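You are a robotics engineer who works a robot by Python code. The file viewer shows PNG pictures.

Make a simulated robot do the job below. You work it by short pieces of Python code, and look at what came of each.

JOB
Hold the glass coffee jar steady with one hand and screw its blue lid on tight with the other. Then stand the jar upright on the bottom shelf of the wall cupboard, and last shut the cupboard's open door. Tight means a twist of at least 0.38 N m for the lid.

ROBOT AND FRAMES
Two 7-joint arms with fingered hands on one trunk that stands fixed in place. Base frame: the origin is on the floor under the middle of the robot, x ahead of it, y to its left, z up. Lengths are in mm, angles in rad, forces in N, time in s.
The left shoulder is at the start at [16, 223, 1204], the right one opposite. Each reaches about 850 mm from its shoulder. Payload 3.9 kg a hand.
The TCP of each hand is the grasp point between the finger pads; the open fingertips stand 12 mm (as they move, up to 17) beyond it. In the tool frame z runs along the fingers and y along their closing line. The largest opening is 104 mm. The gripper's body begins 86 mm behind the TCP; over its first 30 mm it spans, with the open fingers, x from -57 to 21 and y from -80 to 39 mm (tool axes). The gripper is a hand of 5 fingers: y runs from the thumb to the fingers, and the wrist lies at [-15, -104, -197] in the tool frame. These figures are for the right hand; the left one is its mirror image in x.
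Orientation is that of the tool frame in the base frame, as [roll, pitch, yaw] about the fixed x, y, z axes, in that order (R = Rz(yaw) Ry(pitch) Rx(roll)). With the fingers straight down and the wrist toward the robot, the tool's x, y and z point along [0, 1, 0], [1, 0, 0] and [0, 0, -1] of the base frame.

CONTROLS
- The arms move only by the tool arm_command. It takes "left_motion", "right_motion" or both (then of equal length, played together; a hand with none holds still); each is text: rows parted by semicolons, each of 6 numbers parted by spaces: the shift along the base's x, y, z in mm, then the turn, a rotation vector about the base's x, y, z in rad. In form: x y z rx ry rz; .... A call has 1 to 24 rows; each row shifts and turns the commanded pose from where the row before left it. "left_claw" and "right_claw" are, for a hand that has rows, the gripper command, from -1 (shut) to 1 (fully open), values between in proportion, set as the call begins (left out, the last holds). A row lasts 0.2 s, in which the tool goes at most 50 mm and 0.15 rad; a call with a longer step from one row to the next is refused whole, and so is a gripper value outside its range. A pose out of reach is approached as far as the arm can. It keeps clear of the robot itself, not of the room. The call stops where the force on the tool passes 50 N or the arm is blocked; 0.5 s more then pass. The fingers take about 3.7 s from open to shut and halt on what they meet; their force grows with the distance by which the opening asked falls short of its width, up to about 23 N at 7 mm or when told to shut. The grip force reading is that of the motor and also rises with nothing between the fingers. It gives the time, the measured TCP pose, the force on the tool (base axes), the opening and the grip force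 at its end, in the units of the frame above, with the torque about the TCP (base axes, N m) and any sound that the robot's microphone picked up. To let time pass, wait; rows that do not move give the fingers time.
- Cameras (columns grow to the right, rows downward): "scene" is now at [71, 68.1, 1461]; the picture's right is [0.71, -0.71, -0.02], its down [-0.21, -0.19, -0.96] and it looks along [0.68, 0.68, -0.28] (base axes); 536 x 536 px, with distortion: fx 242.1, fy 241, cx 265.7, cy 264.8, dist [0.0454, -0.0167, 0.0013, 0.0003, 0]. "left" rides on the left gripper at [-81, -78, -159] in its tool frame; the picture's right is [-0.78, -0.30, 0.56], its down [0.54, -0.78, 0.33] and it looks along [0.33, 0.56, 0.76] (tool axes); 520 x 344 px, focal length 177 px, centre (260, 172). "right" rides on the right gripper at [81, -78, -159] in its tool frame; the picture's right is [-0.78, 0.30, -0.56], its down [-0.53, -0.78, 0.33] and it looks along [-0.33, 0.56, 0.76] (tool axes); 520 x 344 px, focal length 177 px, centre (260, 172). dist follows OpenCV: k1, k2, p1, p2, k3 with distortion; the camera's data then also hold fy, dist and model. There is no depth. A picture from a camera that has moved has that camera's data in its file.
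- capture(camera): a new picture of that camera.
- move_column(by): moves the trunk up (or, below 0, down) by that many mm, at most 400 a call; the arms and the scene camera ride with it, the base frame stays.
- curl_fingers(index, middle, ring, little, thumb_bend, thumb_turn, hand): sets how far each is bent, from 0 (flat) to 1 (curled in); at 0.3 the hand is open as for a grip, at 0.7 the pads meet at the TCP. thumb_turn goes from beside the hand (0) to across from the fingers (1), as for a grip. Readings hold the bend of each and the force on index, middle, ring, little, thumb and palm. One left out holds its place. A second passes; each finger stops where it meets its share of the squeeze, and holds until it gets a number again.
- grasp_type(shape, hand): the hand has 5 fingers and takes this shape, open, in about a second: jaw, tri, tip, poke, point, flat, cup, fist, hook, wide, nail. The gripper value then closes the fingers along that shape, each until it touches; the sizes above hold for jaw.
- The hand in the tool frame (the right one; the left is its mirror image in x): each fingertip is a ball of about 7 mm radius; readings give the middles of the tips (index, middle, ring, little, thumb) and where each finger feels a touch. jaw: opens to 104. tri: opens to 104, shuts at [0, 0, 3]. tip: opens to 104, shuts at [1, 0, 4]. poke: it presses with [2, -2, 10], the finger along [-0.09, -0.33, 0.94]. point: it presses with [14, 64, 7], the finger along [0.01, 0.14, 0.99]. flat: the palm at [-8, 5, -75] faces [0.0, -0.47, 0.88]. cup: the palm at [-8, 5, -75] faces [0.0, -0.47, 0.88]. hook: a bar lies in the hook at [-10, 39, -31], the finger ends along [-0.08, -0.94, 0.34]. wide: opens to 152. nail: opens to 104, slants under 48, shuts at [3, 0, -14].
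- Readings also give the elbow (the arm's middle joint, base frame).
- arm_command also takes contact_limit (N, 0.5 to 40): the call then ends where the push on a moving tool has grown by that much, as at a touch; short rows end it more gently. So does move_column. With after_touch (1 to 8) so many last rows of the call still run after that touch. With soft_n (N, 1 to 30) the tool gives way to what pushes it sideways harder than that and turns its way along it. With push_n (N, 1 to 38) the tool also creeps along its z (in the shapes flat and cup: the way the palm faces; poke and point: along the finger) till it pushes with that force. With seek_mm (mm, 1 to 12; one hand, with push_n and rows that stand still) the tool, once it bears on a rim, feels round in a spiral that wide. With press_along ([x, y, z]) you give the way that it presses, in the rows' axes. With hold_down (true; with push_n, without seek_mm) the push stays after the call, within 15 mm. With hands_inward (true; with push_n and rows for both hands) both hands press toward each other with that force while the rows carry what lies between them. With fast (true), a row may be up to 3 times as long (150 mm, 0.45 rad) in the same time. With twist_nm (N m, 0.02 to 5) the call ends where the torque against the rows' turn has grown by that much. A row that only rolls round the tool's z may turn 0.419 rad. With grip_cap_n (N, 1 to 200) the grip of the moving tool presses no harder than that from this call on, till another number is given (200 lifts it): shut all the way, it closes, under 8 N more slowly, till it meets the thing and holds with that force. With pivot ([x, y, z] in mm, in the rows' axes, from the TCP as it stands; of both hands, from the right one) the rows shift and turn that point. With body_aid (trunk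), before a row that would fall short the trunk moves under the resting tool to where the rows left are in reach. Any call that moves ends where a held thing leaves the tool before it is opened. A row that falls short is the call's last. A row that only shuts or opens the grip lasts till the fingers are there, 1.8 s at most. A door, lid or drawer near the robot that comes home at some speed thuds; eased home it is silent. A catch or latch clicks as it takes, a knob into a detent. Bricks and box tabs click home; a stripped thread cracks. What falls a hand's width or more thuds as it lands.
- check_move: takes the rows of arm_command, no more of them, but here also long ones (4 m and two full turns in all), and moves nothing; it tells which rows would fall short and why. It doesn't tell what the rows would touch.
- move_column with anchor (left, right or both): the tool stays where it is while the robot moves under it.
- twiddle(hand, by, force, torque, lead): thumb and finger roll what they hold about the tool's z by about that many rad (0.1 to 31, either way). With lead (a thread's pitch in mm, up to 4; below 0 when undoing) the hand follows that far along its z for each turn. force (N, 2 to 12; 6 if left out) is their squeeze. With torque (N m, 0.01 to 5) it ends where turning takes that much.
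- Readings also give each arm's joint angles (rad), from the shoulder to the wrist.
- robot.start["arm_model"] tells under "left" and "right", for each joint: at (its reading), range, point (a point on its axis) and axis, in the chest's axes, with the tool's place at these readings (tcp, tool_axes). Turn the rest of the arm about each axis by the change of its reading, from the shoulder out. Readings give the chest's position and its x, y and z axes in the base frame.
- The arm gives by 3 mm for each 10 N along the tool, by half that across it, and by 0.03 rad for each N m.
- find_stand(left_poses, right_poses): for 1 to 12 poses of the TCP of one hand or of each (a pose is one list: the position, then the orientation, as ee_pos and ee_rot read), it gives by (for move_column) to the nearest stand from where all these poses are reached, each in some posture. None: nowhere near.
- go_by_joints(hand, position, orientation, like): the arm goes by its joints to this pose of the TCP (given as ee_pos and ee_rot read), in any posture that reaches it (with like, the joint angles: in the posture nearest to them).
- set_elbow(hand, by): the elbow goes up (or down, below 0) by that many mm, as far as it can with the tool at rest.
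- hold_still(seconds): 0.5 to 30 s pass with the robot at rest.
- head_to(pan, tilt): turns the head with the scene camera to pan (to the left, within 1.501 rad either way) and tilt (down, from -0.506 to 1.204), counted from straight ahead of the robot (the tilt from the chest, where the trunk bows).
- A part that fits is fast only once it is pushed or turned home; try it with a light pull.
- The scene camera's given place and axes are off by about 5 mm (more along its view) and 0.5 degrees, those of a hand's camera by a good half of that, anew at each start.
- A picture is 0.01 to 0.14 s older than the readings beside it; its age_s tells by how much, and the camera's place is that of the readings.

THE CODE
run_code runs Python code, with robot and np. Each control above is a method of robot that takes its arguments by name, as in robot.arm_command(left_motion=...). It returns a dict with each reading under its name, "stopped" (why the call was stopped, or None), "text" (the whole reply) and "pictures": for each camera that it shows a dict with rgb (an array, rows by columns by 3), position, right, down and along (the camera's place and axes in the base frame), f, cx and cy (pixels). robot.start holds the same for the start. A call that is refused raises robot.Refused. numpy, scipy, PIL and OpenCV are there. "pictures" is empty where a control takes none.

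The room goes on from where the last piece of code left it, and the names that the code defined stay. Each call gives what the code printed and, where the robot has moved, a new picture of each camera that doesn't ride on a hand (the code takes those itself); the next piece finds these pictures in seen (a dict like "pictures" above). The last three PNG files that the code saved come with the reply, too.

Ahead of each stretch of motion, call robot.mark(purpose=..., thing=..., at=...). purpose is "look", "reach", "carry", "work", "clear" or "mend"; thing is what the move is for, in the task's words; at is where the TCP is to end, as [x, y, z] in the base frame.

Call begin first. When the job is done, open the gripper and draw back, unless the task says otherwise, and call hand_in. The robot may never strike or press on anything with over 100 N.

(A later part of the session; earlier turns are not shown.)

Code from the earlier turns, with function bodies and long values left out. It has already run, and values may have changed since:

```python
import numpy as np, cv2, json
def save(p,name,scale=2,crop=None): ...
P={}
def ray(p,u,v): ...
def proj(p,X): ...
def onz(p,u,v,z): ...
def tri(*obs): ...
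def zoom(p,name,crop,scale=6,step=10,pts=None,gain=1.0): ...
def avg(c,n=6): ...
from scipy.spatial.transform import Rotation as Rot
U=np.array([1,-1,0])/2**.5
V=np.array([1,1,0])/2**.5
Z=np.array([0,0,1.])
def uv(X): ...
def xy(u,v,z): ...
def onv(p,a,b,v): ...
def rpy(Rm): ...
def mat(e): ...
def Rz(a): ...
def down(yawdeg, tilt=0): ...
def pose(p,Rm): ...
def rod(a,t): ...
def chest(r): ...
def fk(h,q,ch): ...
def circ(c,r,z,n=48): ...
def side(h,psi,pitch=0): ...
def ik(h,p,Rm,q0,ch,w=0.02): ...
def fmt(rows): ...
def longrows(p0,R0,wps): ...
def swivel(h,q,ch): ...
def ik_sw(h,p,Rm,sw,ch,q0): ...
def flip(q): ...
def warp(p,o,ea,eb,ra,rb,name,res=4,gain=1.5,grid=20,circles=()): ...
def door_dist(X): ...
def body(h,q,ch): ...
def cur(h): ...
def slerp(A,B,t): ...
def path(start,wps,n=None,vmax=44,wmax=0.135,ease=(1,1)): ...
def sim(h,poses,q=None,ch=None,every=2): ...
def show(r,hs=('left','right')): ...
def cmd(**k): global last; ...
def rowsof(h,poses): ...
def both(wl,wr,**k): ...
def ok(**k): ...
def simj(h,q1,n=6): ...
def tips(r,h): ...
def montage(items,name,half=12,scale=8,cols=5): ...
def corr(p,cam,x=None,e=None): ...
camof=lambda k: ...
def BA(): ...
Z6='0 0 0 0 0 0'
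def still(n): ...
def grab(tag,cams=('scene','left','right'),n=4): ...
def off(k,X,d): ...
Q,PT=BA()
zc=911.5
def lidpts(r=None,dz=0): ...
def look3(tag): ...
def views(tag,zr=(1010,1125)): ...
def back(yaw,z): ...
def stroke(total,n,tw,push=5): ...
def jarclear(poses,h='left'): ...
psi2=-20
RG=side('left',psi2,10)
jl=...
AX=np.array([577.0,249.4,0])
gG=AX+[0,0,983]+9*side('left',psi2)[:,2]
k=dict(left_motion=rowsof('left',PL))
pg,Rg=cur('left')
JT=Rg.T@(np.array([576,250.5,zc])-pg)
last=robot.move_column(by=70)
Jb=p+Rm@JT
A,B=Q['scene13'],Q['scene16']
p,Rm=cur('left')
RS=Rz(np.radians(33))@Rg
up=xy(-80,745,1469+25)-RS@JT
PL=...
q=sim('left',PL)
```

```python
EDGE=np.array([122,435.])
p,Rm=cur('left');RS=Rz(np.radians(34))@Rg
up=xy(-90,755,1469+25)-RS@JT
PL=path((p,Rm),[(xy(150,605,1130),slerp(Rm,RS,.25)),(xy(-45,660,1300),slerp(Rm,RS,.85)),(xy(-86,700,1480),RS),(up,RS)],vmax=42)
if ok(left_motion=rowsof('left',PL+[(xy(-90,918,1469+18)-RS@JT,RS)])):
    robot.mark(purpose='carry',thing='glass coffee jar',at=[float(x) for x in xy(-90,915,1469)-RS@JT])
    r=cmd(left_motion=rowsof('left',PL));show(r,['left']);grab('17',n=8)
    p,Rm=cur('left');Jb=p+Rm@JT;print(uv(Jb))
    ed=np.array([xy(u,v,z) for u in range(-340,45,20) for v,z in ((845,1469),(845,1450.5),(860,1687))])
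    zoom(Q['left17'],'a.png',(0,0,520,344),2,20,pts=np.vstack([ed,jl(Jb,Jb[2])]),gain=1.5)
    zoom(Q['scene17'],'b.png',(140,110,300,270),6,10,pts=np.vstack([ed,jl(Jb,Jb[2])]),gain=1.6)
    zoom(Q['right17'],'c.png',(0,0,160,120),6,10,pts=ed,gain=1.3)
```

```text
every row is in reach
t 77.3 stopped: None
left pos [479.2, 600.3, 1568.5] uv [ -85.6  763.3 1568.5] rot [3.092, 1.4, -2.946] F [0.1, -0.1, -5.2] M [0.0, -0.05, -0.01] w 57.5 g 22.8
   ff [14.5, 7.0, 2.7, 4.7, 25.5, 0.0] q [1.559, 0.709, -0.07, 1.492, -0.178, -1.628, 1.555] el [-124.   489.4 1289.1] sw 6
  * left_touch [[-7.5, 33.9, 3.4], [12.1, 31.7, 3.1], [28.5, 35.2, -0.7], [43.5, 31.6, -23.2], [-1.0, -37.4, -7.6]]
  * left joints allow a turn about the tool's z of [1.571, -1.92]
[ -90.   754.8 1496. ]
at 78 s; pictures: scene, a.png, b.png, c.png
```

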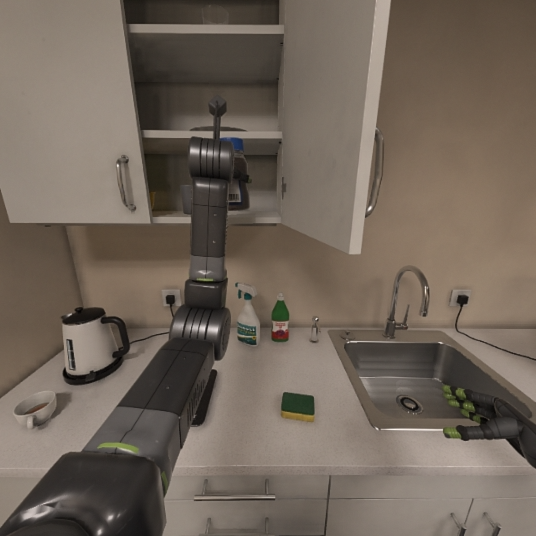

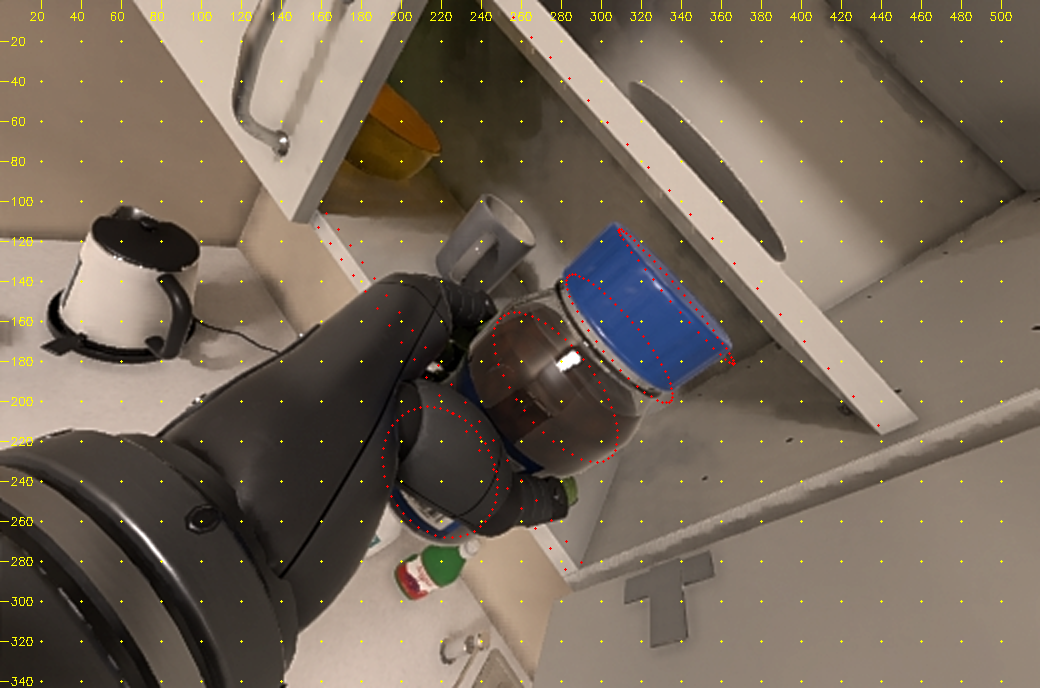

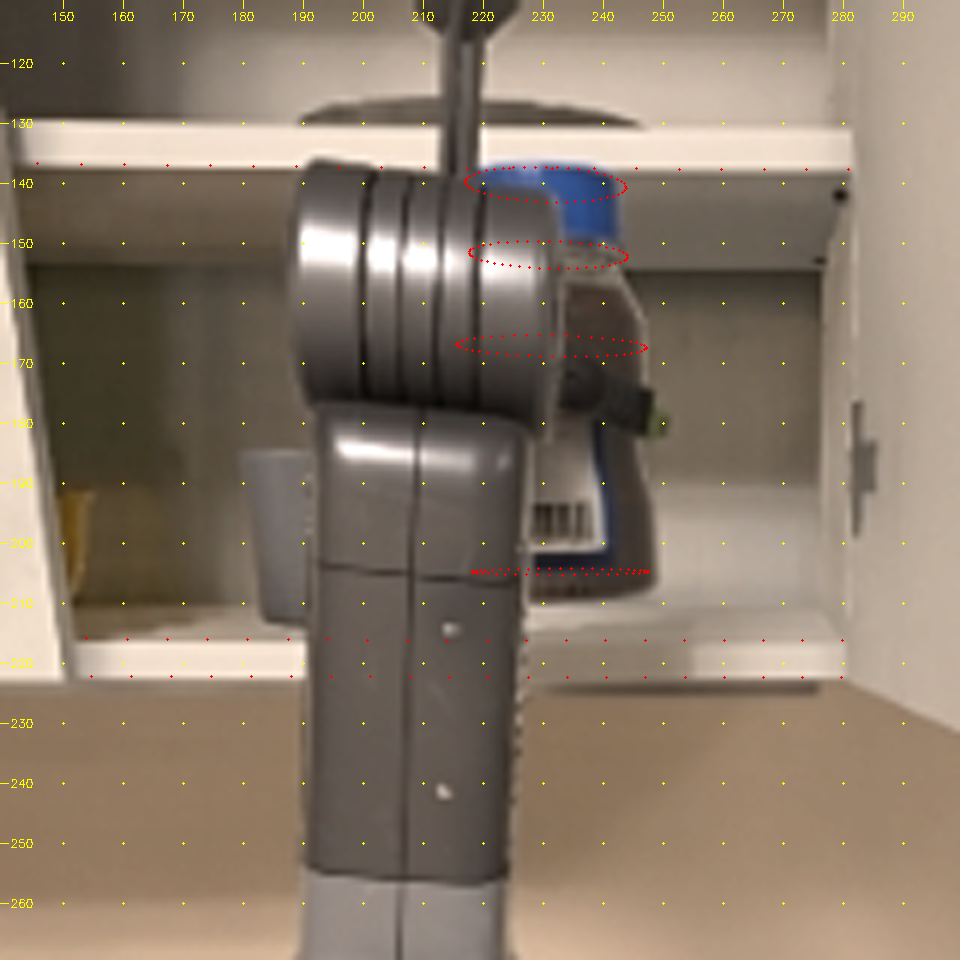

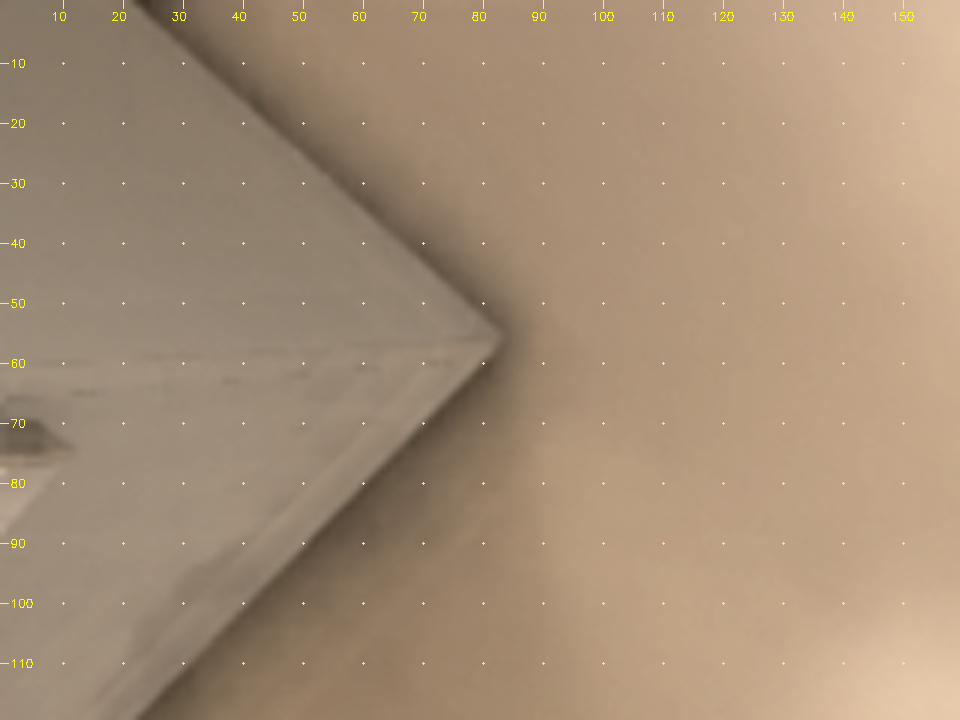

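```python
C=Q['left17'];B=Q['scene17']
for nm,a,b in [('Ldoor corner',(145.5,110),(150,222.6)),('shelf R',(288.5,283),(280.3,216.4)),('shelf2 R',(438.5,216),(281.3,138.2)),('Lhandle low',(140.5,71.5),(131.7,207.3))]:
    X,e=tri((C,*a),(B,*b));print(nm,uv(X),e)
p,Rm=cur('left');RS2=Rot.from_rotvec(0.033*V).as_matrix()@RS
gS=xy(-90,914,1469)-RS@JT
PL=path((p,Rm),[(xy(-86,860,1563),RS2),(gS+[0,0,13],RS2)],vmax=26)
k=dict(left_motion=rowsof('left',PL))
if ok(**k):
    r=cmd(**k);show(r,['left'])
    if not r['stopped'] and abs(r['left_contact_force'][2]+5.2)<2:
        r=cmd(left_motion=fmt([[0,0,-2.5,0,0,0]]*9),contact_limit=5);show(r,['left'])
    grab('18',n=6);p,Rm=cur('left');Jb=p+RS@JT;print(uv(Jb))
    zoom(Q['left18'],'a.png',(0,0,520,344),2,20,pts=np.vstack([jl(Jb,Jb[2])]),gain=1.8)
    zoom(Q['scene18'],'b.png',(140,110,300,270),6,10,pts=np.vstack([jl(Jb,Jb[2])]),gain=1.6)
```

```text
Ldoor corner [-343.5  820.7 1451.9] [0.3, 0.3]
shelf R [  40.   839.4 1468.3] [1.1, 1.1]
shelf2 R [  40.5  853.7 1684. ] [0.3, 0.3]
Lhandle low [-388.6  819.5 1495.4] [0.1, 0.1]
every row is in reach
t 82.5 stopped: None
left pos [593.6, 713.4, 1552.5] uv [ -84.7  924.2 1552.5] rot [3.005, 1.377, -3.034] F [0.0, -0.3, -5.7] M [0.01, -0.04, -0.02] w 58.9 g 23.3
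   ff [13.7, 8.3, 3.4, 1.9, 24.6, 0.0] q [1.854, 0.658, -0.154, 0.613, -0.272, -0.984, 1.595] el [-120.1  479.1 1367.5] sw -1
  * left_touch [[-5.9, 34.1, 3.0], [12.0, 32.5, 3.2], [28.4, 35.8, -0.6], [43.0, 33.3, -24.0], [1.3, -38.0, -8.0]]
  * left joints allow a turn about the tool's z of [1.047, -0.175]
t 84.5 stopped: stopped in row 7 (left hand): the force on the tool changed by as much as was asked; the commanded pose now lies on the row's line, as far along as the tool got
left pos [592.1, 714.5, 1541.3] uv [ -86.5  923.9 1541.3] rot [3.005, 1.377, -3.034] F [-0.6, -0.4, -2.1] M [-0.02, -0.05, 0.02] w 59.4 g 22.2
   ff [14.4, 8.1, 3.1, 1.0, 23.5, 0.0] q [1.792, 0.672, -0.133, 0.681, -0.253, -1.002, 1.597] el [-119.3  481.5 1349.6] sw 0
  * left_touch [[-9.2, 39.3, -13.6], [12.6, 31.8, 3.1], [28.7, 35.7, -0.2], [43.1, 32.3, -24.3], [-0.7, -36.9, -7.7]]
  * left joints allow a turn about the tool's z of [1.047, -0.349]
  * stopped in row 7 (left hand) the force on the tool changed by as much as was asked; the commanded pose now lies on the row's line, as far along as the tool got
[ -90.8  915.3 1468.8]
at 85 s; pictures: scene, a.png, b.png
```

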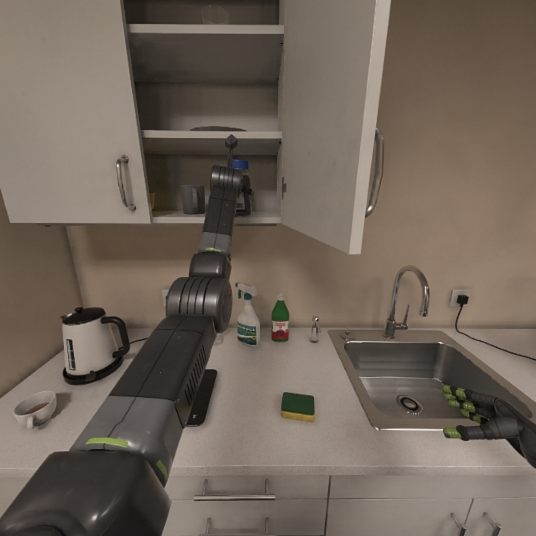

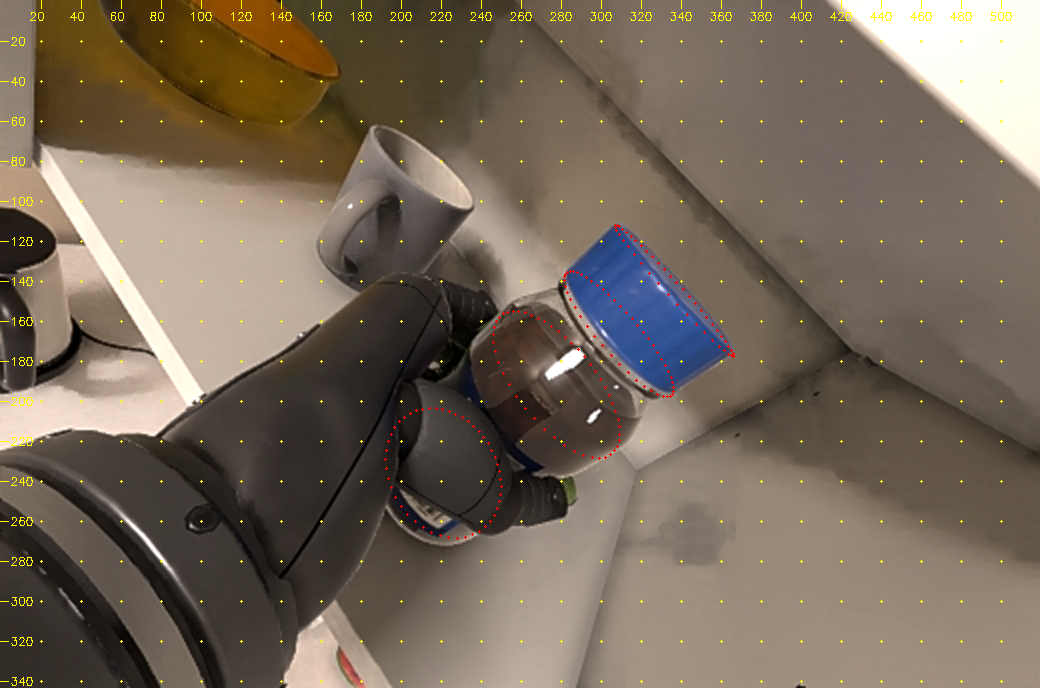

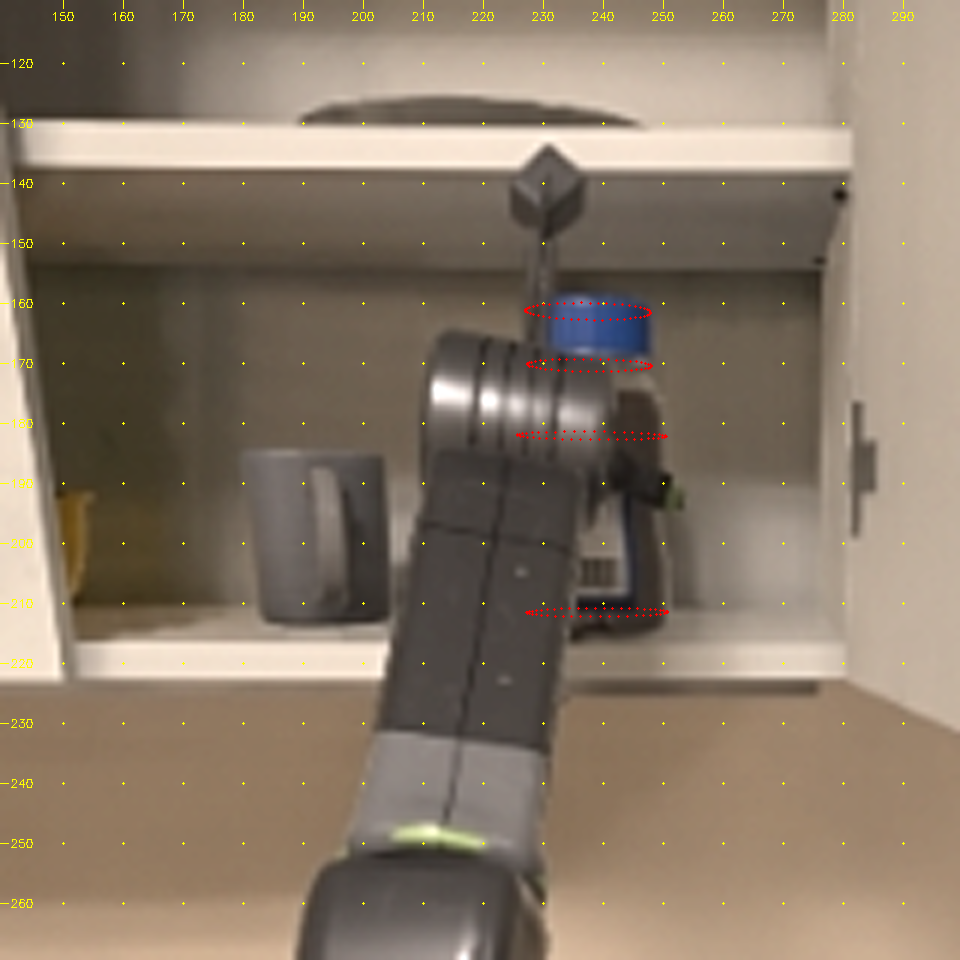

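```python
HINGE=np.array([48,819.]);EDGE=np.array([118,427.]);H=xy(57,820,0)
HS=np.array([(-6,59,3,8),(11,59,4,8),(28,60,0,8),(43,57,-19,8),(0,-60,2,10),(-6,65,-22,9),(11,65,-22,9),(28,65,-25,9),(-8,58,-45,10),(28,58,-48,10),(-8,40,-72,14),(45,38,-75,14)],float)
def dn(th): t=np.radians(th);return -np.cos(t)*U-np.sin(t)*V,np.sin(t)*U-np.cos(t)*V
def doorpose(th,r=262,z=1497,gap=0):
    d,n=dn(th);Rm=side('left',25+47*(max(th,0)/100)**1.3,-25)
    p=H+r*d+[0,0,z]-Rm@HS[1,:3]
    sd=((HS[:,:3]@Rm.T+p-H)@n-HS[:,3]).min()
    return p+(gap-sd)*n,Rm
p,Rm=cur('left');pd,Rd=doorpose(100,gap=30)
wl=[(p-80*Rm[:,2],Rm),(xy(-130,745,1530),side('left',20,2)),(xy(-80,660,1380),side('left',38,-15)),(xy(50,610,1345),side('left',55,-25)),(pd+[0,0,-125]+8*U,side('left',68,-25)),(pd,Rd)]
PL=path((p,Rm),wl);print(len(PL));q=sim('left',PL)
def cupclear(poses):
    out=[]
    for p,Rm in poses:
        X=uv(np.vstack([HS[:,:3],[(-81,-78,-159)]])@Rm.T+p);rad=np.r_[HS[:,3],28]
        a=np.hypot(np.maximum(0,839-X[:,1]),np.maximum(np.maximum(0,X[:,2]-1469),1450-X[:,2]))-rad
        b=np.hypot(X[:,0]+91,X[:,1]-915)-39.5-rad
        out.append((int(a.min()),int(b.min())))
    return out
print(cupclear(PL[:10]))
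arc=[doorpose(t) for t in np.linspace(100,0,11)];q=sim('left',arc,q,every=1)
ok(left_motion=rowsof('left',wl+arc))
```

```text
21
0 [ -98.  910. 1547.] wr [-110.  688. 1567.] el [-124.  489. 1339.] [ 1.76  0.7  -0.11  0.77 -0.22 -1.07  1.56] sw -1 err 0.0 door 101.0 low 1251.0
2 [-128.  841. 1556.] wr [-136.  618. 1572.] el [-143.  496. 1295.] [ 1.58  0.76 -0.02  1.21 -0.15 -1.35  1.51] sw 1 err 0.0 door 111.0 low 1229.0
4 [-130.  759. 1536.] wr [-123.  536. 1533.] el [-146.  494. 1234.] [ 1.32  0.76  0.09  1.68 -0.21 -1.56  1.62] sw 5 err 0.0 door 124.0 low 1179.0
6 [-120.  706. 1476.] wr [ -81.  488. 1444.] el [-147.  472. 1148.] [ 0.98  0.7   0.17  2.02 -0.44 -1.58  1.81] sw 14 err 0.0 door 120.0 low 1093.0
8 [ -95.  674. 1402.] wr [ -28.  468. 1346.] el [-149.  428. 1072.] [ 0.67  0.59  0.12  2.16 -0.78 -1.53  2.07] sw 21 err 0.0 door 110.0 low 1017.0
10 [ -37.  636. 1360.] wr [  67.  455. 1280.] el [-115.  402. 1044.] [ 0.63  0.45 -0.15  2.06 -1.27 -1.61  2.33] sw 26 err 0.0 door 70.0 low 989.0
12 [  42.  612. 1345.] wr [ 172.  457. 1250.] el [ -51.  393. 1055.] [ 0.75  0.3  -0.36  1.76 -1.6  -1.75  2.48] sw 26 err 0.0 door 77.0 low 1000.0
14 [ 125.  598. 1352.] wr [ 271.  459. 1254.] el [  25.  382. 1095.] [ 0.94  0.11 -0.46  1.38 -1.75 -1.87  2.56] sw 25 err 0.0 door 87.0 low 1040.0
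16 [ 204.  588. 1376.] wr [ 366.  468. 1279.] el [ 106.  350. 1176.] [ 1.21 -0.14 -0.35  0.8  -1.9  -1.99  2.75] sw 16 err 0.0 door 79.0 low 1121.0
18 [ 203.  588. 1459.] wr [ 372.  479. 1362.] el [ 122.  351. 1249.] [ 1.44 -0.18 -0.28  0.59 -1.95 -1.98  2.7 ] sw 15 err 0.0 door 43.0 low 1194.0
20 [ 198.  588. 1505.] wr [ 370.  482. 1408.] el [ 123.  350. 1292.] [ 1.57 -0.18 -0.26  0.47 -1.94 -1.97  2.69] sw 15 err 0.0 door 39.0 low 1227.0
[(32, 6), (40, 17), (41, 47), (44, 74), (59, 108), (83, 138), (102, 157), (122, 170), (149, 184), (183, 203)]
0 [ 169.  583. 1505.] wr [ 340.  477. 1408.] el [ 110.  367. 1244.] [ 1.43 -0.12 -0.29  0.81 -1.98 -1.89  2.52] sw 16 err 0.0 door 9.0 low 1189.0
1 [ 125.  571. 1505.] wr [ 285.  448. 1408.] el [  89.  378. 1188.] [ 1.25 -0.04 -0.31  1.25 -1.94 -1.73  2.34] sw 16 err 0.0 door -20.0 low 1133.0
2 [  81.  568. 1505.] wr [ 227.  429. 1408.] el [  67.  385. 1155.] [ 1.15  0.02 -0.28  1.55 -1.85 -1.6   2.22] sw 15 err 0.0 door -19.0 low 1100.0
3 [  37.  572. 1505.] wr [ 169.  419. 1408.] el [  45.  393. 1133.] [ 1.07  0.08 -0.22  1.78 -1.71 -1.49  2.12] sw 14 err 0.0 door -18.0 low 1078.0
4 [  -5.  584. 1505.] wr [ 112.  419. 1408.] el [  23.  402. 1119.] [ 1.02  0.14 -0.13  1.95 -1.53 -1.4   2.04] sw 11 err 0.0 door -7.0 low 1064.0
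5 [ -44.  603. 1505.] wr [  58.  429. 1408.] el [  -2.  413. 1112.] [ 0.99  0.21 -0.02  2.06 -1.33 -1.33  1.97] sw 8 err 0.0 door 20.0 low 1057.0
6 [ -79.  629. 1505.] wr [   8.  447. 1408.] el [ -28.  425. 1108.] [ 0.96  0.29  0.11  2.1  -1.1  -1.26  1.93] sw 4 err 0.0 door 60.0 low 1053.0
7 [-108.  661. 1505.] wr [ -35.  472. 1408.] el [ -55.  436. 1108.] [ 0.94  0.37  0.23  2.09 -0.89 -1.2   1.91] sw 1 err 0.0 door 95.0 low 1053.0
8 [-130.  697. 1505.] wr [ -71.  504. 1408.] el [ -79.  445. 1111.] [ 0.93  0.44  0.33  2.01 -0.71 -1.11  1.92] sw -1 err 0.0 door 124.0 low 1056.0
9 [-145.  737. 1505.] wr [ -98.  541. 1408.] el [ -99.  454. 1118.] [ 0.93  0.51  0.4   1.9  -0.58 -1.01  1.94] sw -3 err 0.0 door 139.0 low 1063.0
10 [-152.  780. 1505.] wr [-113.  583. 1408.] el [-111.  462. 1130.] [ 0.96  0.56  0.41  1.74 -0.52 -0.9   1.97] sw -3 err 0.0 door 139.0 low 1075.0
every row is in reach
at 87 s; pictures: scene
```

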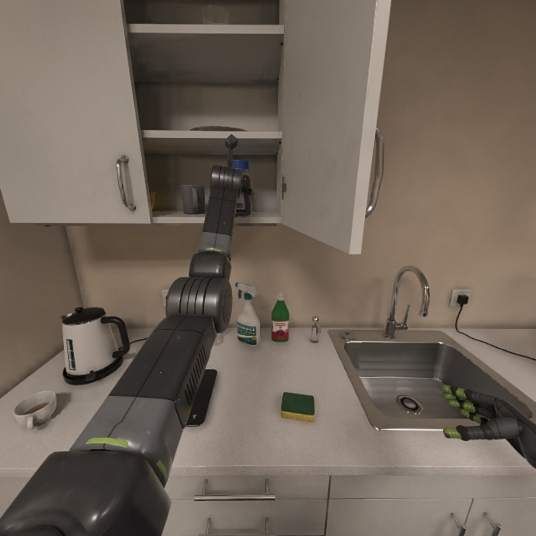

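```python
def doorpose(th,r=270,z=1497,gap=0):
    d,n=dn(th);Rm=side('left',25+39*(max(th,0)/100)**1.2,-25)
    p=H+r*d+[0,0,z]-Rm@HS[1,:3]
    sd=((HS[:,:3]@Rm.T+p-H)@n-HS[:,3]).min()
    return p+(gap-sd)*n,Rm
p,Rm=cur('left')
robot.mark(purpose='clear',thing='glass coffee jar',at=[float(x) for x in p-80*Rm[:,2]])
r=cmd(left_motion=Z6,left_claw=1);show(r,['left'])
p,Rm=cur('left');pr,Rr=cur('right');pd,Rd=doorpose(100,gap=25)
wl=[(p-40*Rm[:,2],Rm),(p-80*Rm[:,2],Rm),(xy(-130,745,1530),side('left',20,2)),(xy(-80,660,1385),side('left',36,-15)),(xy(50,605,1360),side('left',50,-25)),(pd+[0,0,-115]+6*U,side('left',61,-25)),(pd,Rd)]
PL=path((p,Rm),wl);PR=path((pr,Rr),[(pr-55*Z-50*V+25*U,Rr)],n=len(PL))
print(len(PL));q=sim('left',PL,every=3);print(cupclear(PL[:6]))
k=dict(left_motion=rowsof('left',PL),right_motion=rowsof('right',PR))
def doorpts(th):
    d,n=dn(th);return np.array([H+r*d+[0,0,1451] for r in range(0,399,20)]+[H+398*d-t*n+[0,0,z] for z in range(1451,1800,20) for t in (0,18)])
if max(r['left_finger forces'])<1 and ok(**k):
    robot.mark(purpose='reach',thing="cupboard's open door",at=[float(x) for x in pd])
    r=cmd(**k);show(r);grab('19')
    zoom(Q['left19'],'a.png',(0,0,520,344),2,20,pts=doorpts(100),gain=1.5)
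    zoom(Q['scene19'],'b.png',(140,110,480,330),3,20,pts=np.vstack([doorpts(100),jl(Jb,Jb[2])]),gain=1.6)
```

```text
t 89.5 stopped: None
left pos [593.2, 713.9, 1540.8] uv [ -85.3  924.3 1540.8] rot [3.005, 1.377, -3.034] F [-0.4, -0.3, 0.3] M [0.02, 0.0, 0.0] w 97.1 g 0.0
   ff [0.1, 0.1, 0.0, 0.1, 0.0, 0.0] q [1.794, 0.672, -0.134, 0.674, -0.257, -0.998, 1.599] el [-119.3  481.5 1349.6] sw 0
  * left_mean force [-0.38, 0.14, -0.68]
  * right_mean force [-0.1, 0.14, -0.04]
  * left joints allow a turn about the tool's z of [1.047, -0.349]
20
0 [ -95.  908. 1544.] wr [-107.  685. 1565.] el [-123.  489. 1334.] [ 1.74  0.7  -0.11  0.8  -0.22 -1.08  1.57] sw 0 err 0.0 door 97.0 low 1248.0
3 [-129.  794. 1547.] wr [-129.  571. 1552.] el [-145.  496. 1259.] [ 1.43  0.77  0.05  1.49 -0.17 -1.48  1.58] sw 4 err 0.0 door 118.0 low 1204.0
6 [-118.  702. 1467.] wr [ -79.  485. 1433.] el [-147.  467. 1138.] [ 0.93  0.68  0.19  2.05 -0.45 -1.57  1.82] sw 14 err 0.0 door 118.0 low 1083.0
9 [ -58.  645. 1376.] wr [  28.  452. 1302.] el [-129.  405. 1047.] [ 0.61  0.49 -0.04  2.15 -1.09 -1.54  2.24] sw 24 err 0.0 door 88.0 low 992.0
12 [  64.  601. 1360.] wr [ 186.  440. 1263.] el [ -33.  389. 1060.] [ 0.79  0.25 -0.39  1.76 -1.6  -1.72  2.46] sw 25 err 0.0 door 68.0 low 1005.0
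15 [ 190.  575. 1379.] wr [ 332.  431. 1282.] el [  76.  363. 1135.] [ 1.09 -0.04 -0.5   1.16 -1.78 -1.91  2.6 ] sw 24 err 0.0 door 67.0 low 1080.0
18 [ 200.  572. 1490.] wr [ 355.  442. 1393.] el [ 109.  365. 1232.] [ 1.39 -0.11 -0.46  0.88 -1.79 -1.91  2.53] sw 25 err 0.0 door 36.0 low 1178.0
19 [ 199.  572. 1505.] wr [ 354.  443. 1408.] el [ 111.  366. 1244.] [ 1.43 -0.11 -0.45  0.86 -1.79 -1.9   2.52] sw 26 err 0.0 door 35.0 low 1189.0
[(30, 10), (38, 23), (39, 48), (46, 78), (63, 113), (87, 142)]
every row is in reach
t 95.1 stopped: None
left pos [544.8, 261.7, 1507.7] uv [ 200.2  570.3 1507.7] rot [0.004, 1.132, 1.117] F [-0.7, 0.7, -0.1] M [-0.01, 0.0, 0.0] w 97.1 g 0.1
   ff [0.0, 0.0, 0.1, 0.0, 0.0, 0.0] q [1.482, -0.021, -0.679, 0.871, -1.569, -2.005, 2.496] el [  92.4  383.3 1261.7] sw 40
right pos [585.2, 39.5, 1058.8] uv [ 385.9  441.7 1058.8] rot [3.123, -1.224, 1.757] F [0.0, -0.8, 0.7] M [-0.01, -0.02, -0.01] w 96.9 g 0.1
   ff [0.0, 0.0, 0.0, 0.0, 0.1, 0.0] q [0.942, 0.422, -1.004, 1.285, -1.358, 0.513, -2.667] el [ 427.8  -55.7 1105. ] sw 58
  * left joints allow a turn about the tool's z of [4.014, -0.524]
  * right joints allow a turn about the tool's z of [1.745, -0.175]
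at 96 s; pictures: scene, a.png, b.png
```

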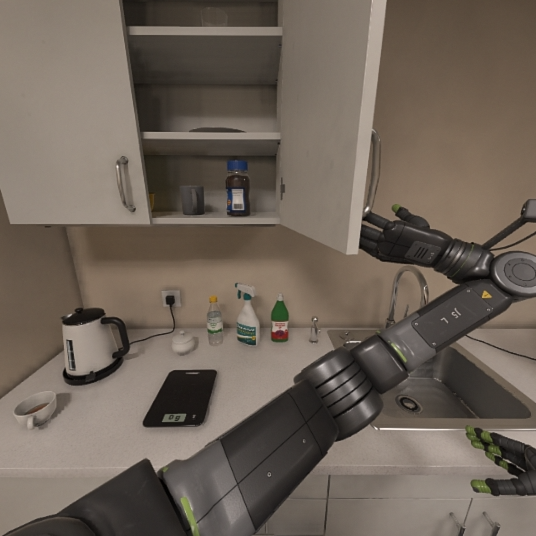

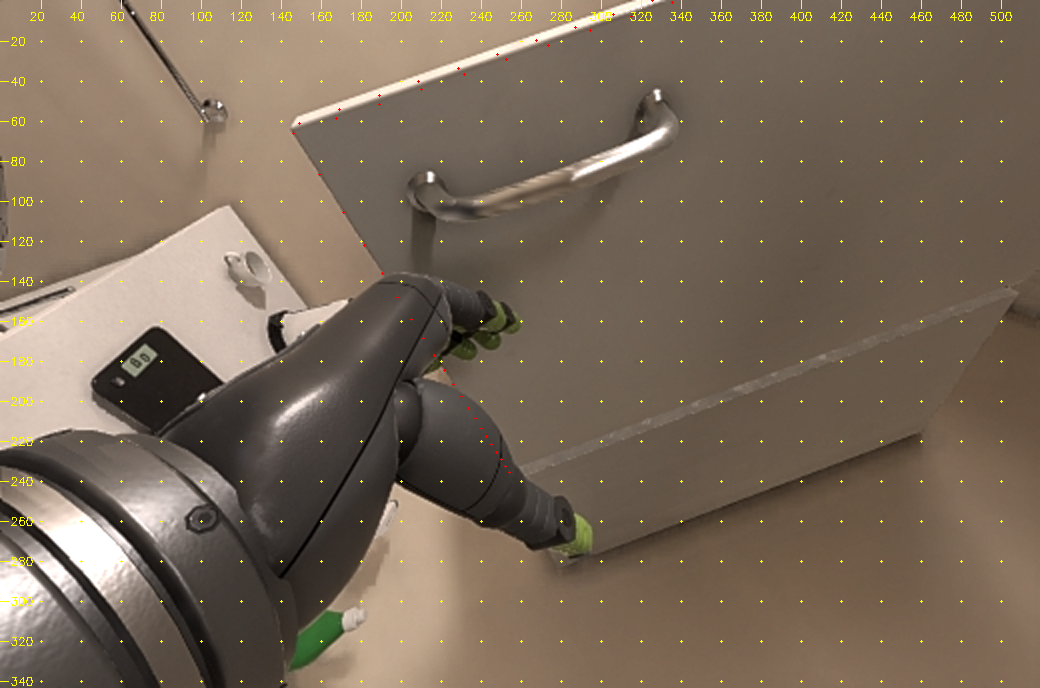

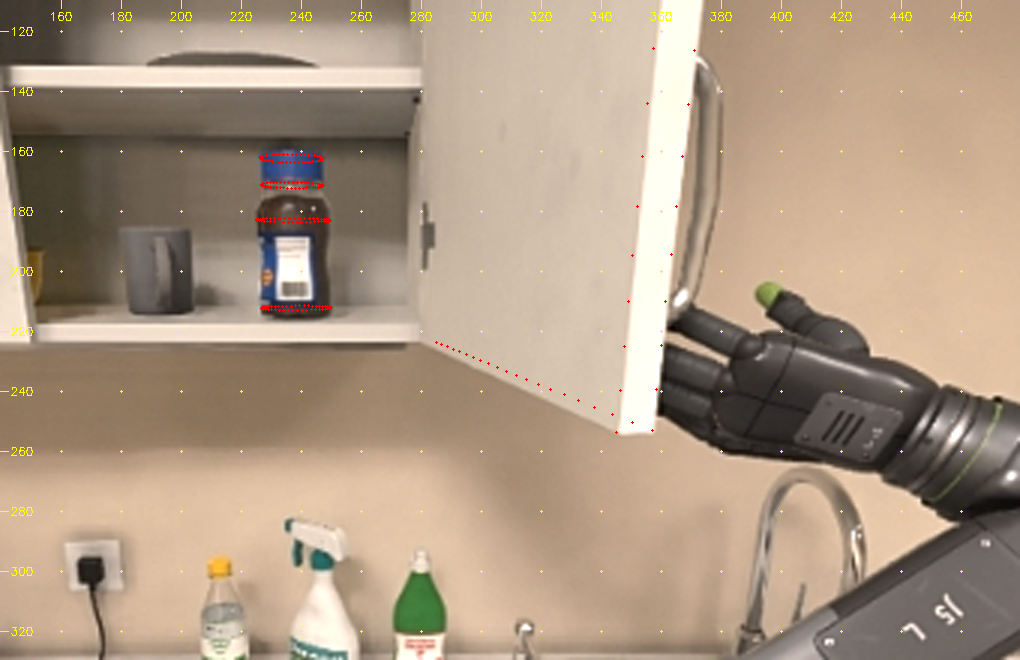

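```python
ths=100-np.cumsum([1.5,2.5,3.5,4.5]+[5]*13+[4.5,3.5,2.5,1.5]);print(ths)
poses=[doorpose(100,gap=g) for g in (16,7,0)]+[doorpose(t) for t in ths]
k=dict(left_motion=rowsof('left',poses))
if ok(**k):
    robot.mark(purpose='work',thing="cupboard's open door",at=[float(x) for x in doorpose(0)[0]])
    r=cmd(**k);show(r,['left']);print(r['left_fingertips']);grab('20')
    zoom(Q['left20'],'a.png',(0,0,520,344),2,20,pts=doorpts(ths[-1]),gain=1.5)
    zoom(Q['scene20'],'b.png',(80,90,340,290),4,20,pts=doorpts(ths[-1]),gain=1.4)
```

```text
[98.5 96.  92.5 88.  83.  78.  73.  68.  63.  58.  53.  48.  43.  38.  33.  28.  23.  18.5 15.  12.5 11. ]
every row is in reach
t 103.7 stopped: None
left pos [409.8, 624.9, 1503.5] uv [-152.1  731.6 1503.5] rot [0.009, 1.139, 0.5] F [-0.2, -0.3, 0.3] M [-0.01, -0.03, 0.02] w 96.5 g 0.0
   ff [0.1, 0.1, 0.1, 0.1, 0.0, 0.0] q [0.841, 0.674, 0.316, 1.92, -0.552, -1.124, 2.105] el [-153.5  454.5 1123.5] sw 10
  * left joints allow a turn about the tool's z of [2.443, -4.363]
[[-6.2, 58.9, 2.4], [10.9, 59.2, 4.0], [27.0, 59.6, -0.1], [41.7, 54.0, -17.1], [0.1, -60.0, 1.1]]
at 104 s; pictures: scene, a.png, b.png
```

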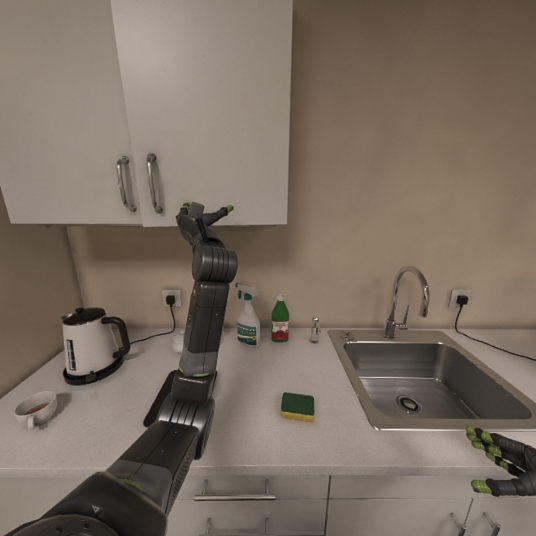

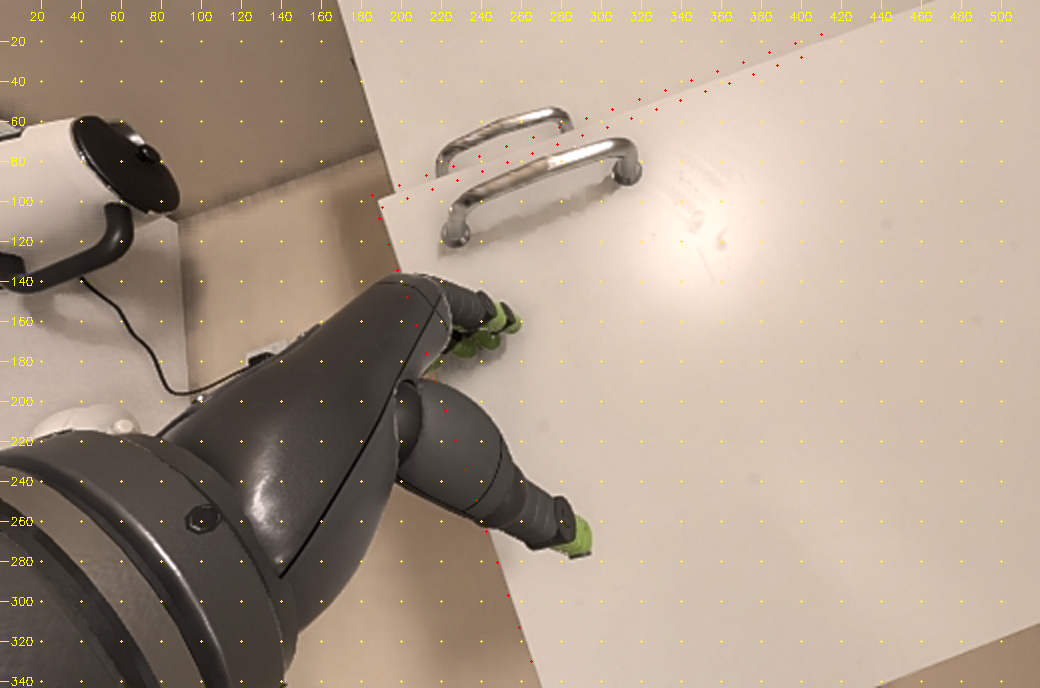

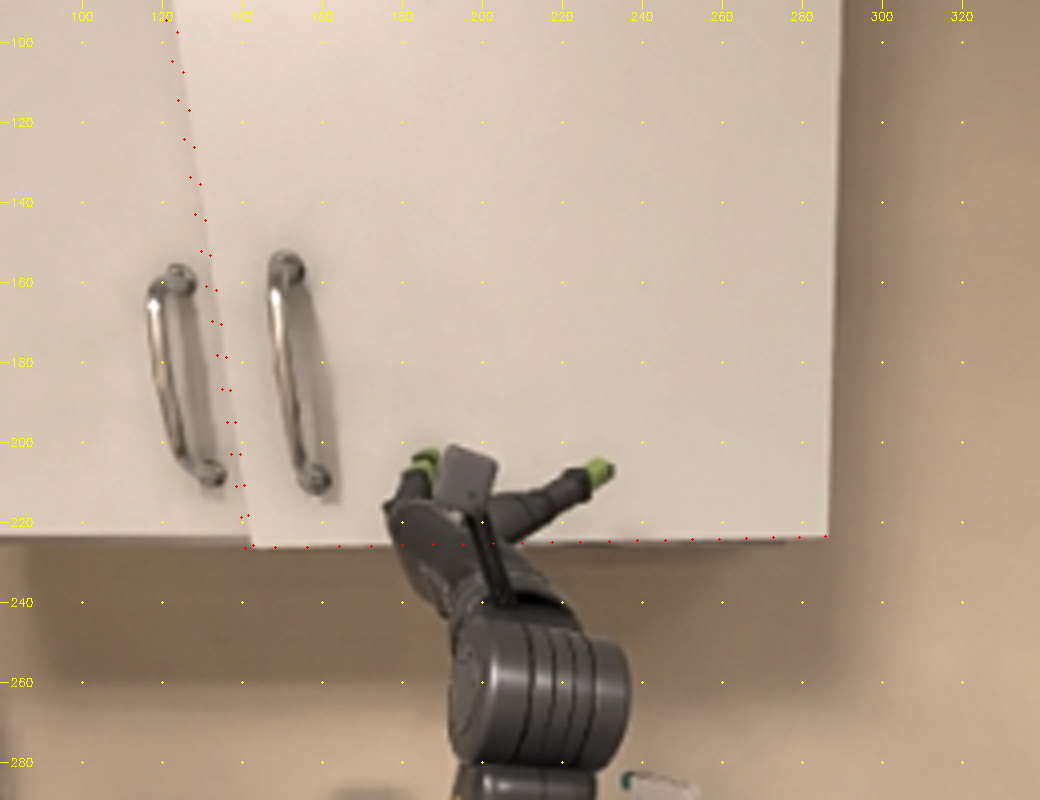

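```python
poses=[doorpose(t) for t in np.arange(10,-2.1,-1)]
r=cmd(left_motion=rowsof('left',poses),contact_limit=7);show(r,['left']);print(uv(tips(r,'left')),uv(doorpose(0)[0]));grab('21')
zoom(Q['left21'],'a.png',(60,0,400,290),3,20,gain=1.3)
zoom(Q['scene21'],'b.png',(80,90,340,290),4,20,gain=1.4)
```

```text
t 109.5 stopped: stopped in row 13 (left hand): the force on the tool changed by as much as was asked; the commanded pose now lies on the row's line, as far along as the tool got
left pos [435.6, 664.7, 1505.6] uv [-162.   778.  1505.6] rot [-0.02, 1.139, 0.425] F [-3.1, -3.0, -0.1] M [-0.14, 0.06, 0.22] w 96.5 g 0.0
   ff [0.1, 0.0, 4.1, 0.1, 0.0, 0.1] q [0.887, 0.712, 0.33, 1.742, -0.487, -0.986, 2.147] el [-162.4  461.1 1134.3] sw 8
  * left_touch [None, None, [28.8, 64.1, 7.3], None, None]
  * left joints allow a turn about the tool's z of [2.269, -4.363]
  * heard click
  * stopped in row 13 (left hand) the force on the tool changed by as much as was asked; the commanded pose now lies on the row's line, as far along as the tool got
[[-217.7  797.4 1511.7]
 [-214.9  805.6 1496.9]
 [-212.8  809.8 1480.8]
 [-211.9  797.8 1460.1]
 [-105.1  758.9 1506.5]] [-160.4  780.4 1505.3]
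at 110 s; pictures: scene, a.png, b.png
```

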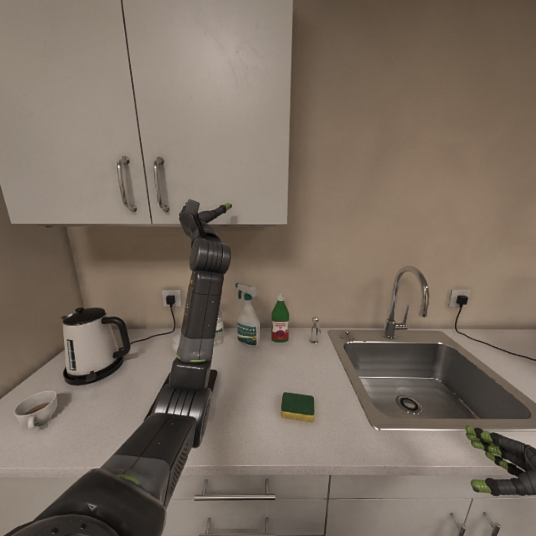

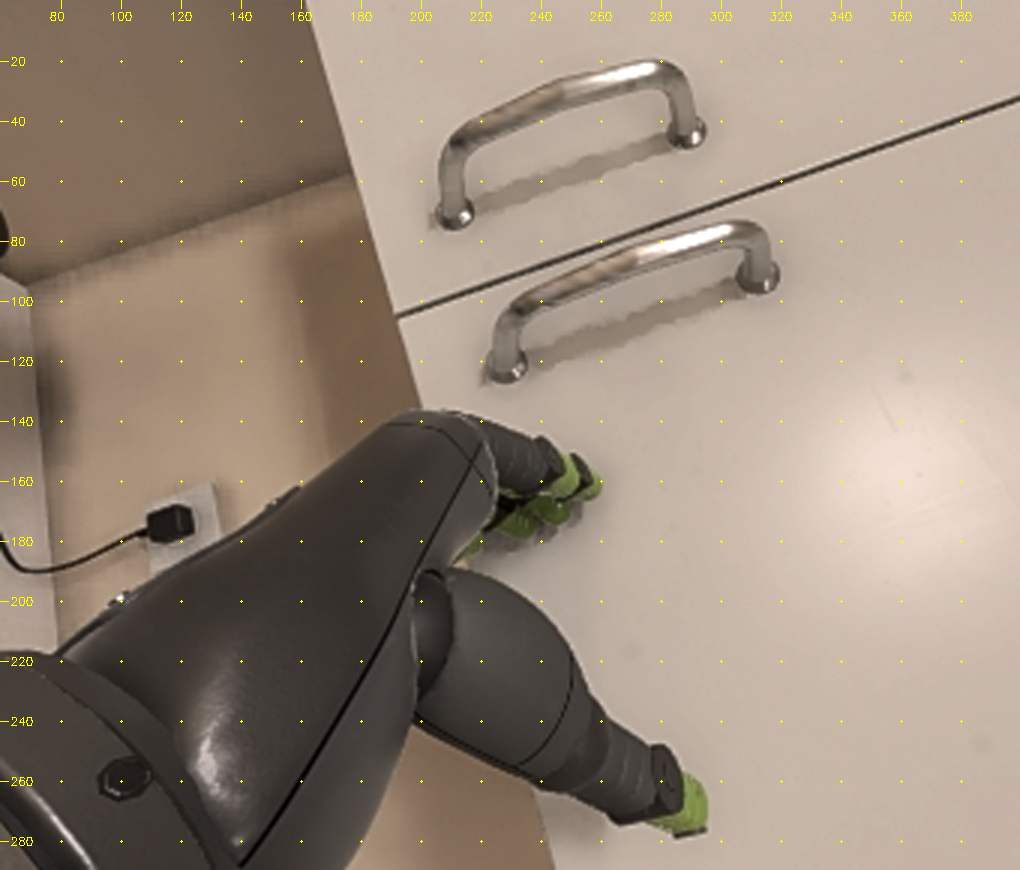

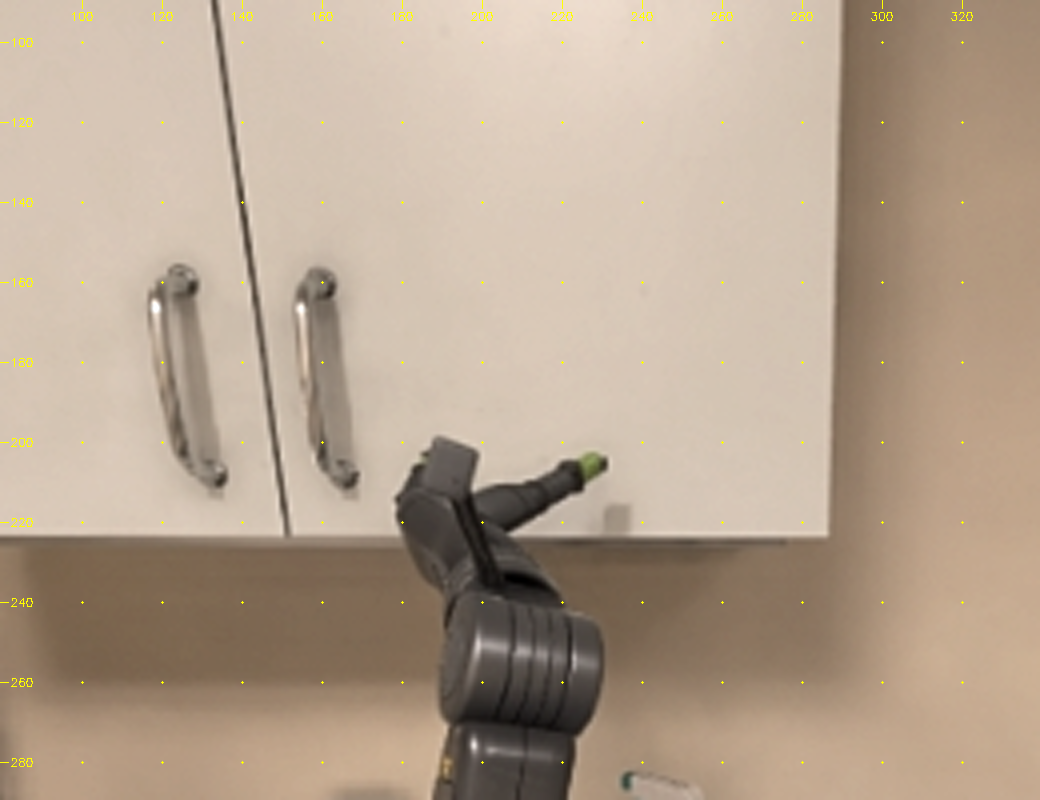

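```python
p,Rm=cur('left');end=xy(-120,620,1330)
PL=path((p,Rm),[(p-50*V-8*Z,Rm),(end,side('left',18,-10))],vmax=38)
k=dict(left_motion=rowsof('left',PL))
if ok(**k):
    robot.mark(purpose='clear',thing="cupboard's door",at=[float(x) for x in end])
    r=cmd(**k);show(r);grab('22')
    save(P['scene22'],'a.png',2)
    S=Q['scene22'];print({n:proj(S,PT[n])[0].round(1).tolist() for n in ('gtip','ycap','knob','spFR','spFL')})
    zoom(S,'b.png',(130,270,350,440),5,20,pts=np.array([PT[n] for n in ('gtip','ycap','knob','spFR','spFL','ball')]),gain=1.3)
```

```text
every row is in reach
t 114.4 stopped: None
left pos [353.5, 524.0, 1329.2] uv [-120.6  620.5 1329.2] rot [0.025, 1.386, 0.33] F [-0.1, 0.5, -0.1] M [0.01, -0.01, -0.01] w 96.6 g 0.1
   ff [0.1, 0.0, 0.1, 0.0, 0.0, 0.0] q [0.246, 0.435, 0.543, 2.498, -0.344, -1.306, 1.962] el [-192.2  334.3  992.9] sw 13
right pos [584.1, 41.1, 1059.8] uv [ 384.   442.1 1059.8] rot [3.123, -1.222, 1.759] F [-0.1, 0.1, -0.1] M [0.02, 0.02, 0.03] w 96.9 g 0.0
   ff [0.0, 0.0, 0.1, 0.1, 0.0, 0.0] q [0.942, 0.419, -1.0, 1.278, -1.354, 0.517, -2.672] el [ 427.9  -57.3 1103.9] sw 58
  * left joints allow a turn about the tool's z of [5.76, -0.873]
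{'gtip': [280.4, 293.8], 'ycap': [213.6, 298.7], 'knob': [182.1, 331.8], 'spFR': [312.5, 421.0], 'spFL': [281.6, 416.5]}
at 115 s; pictures: scene, a.png, b.png
```

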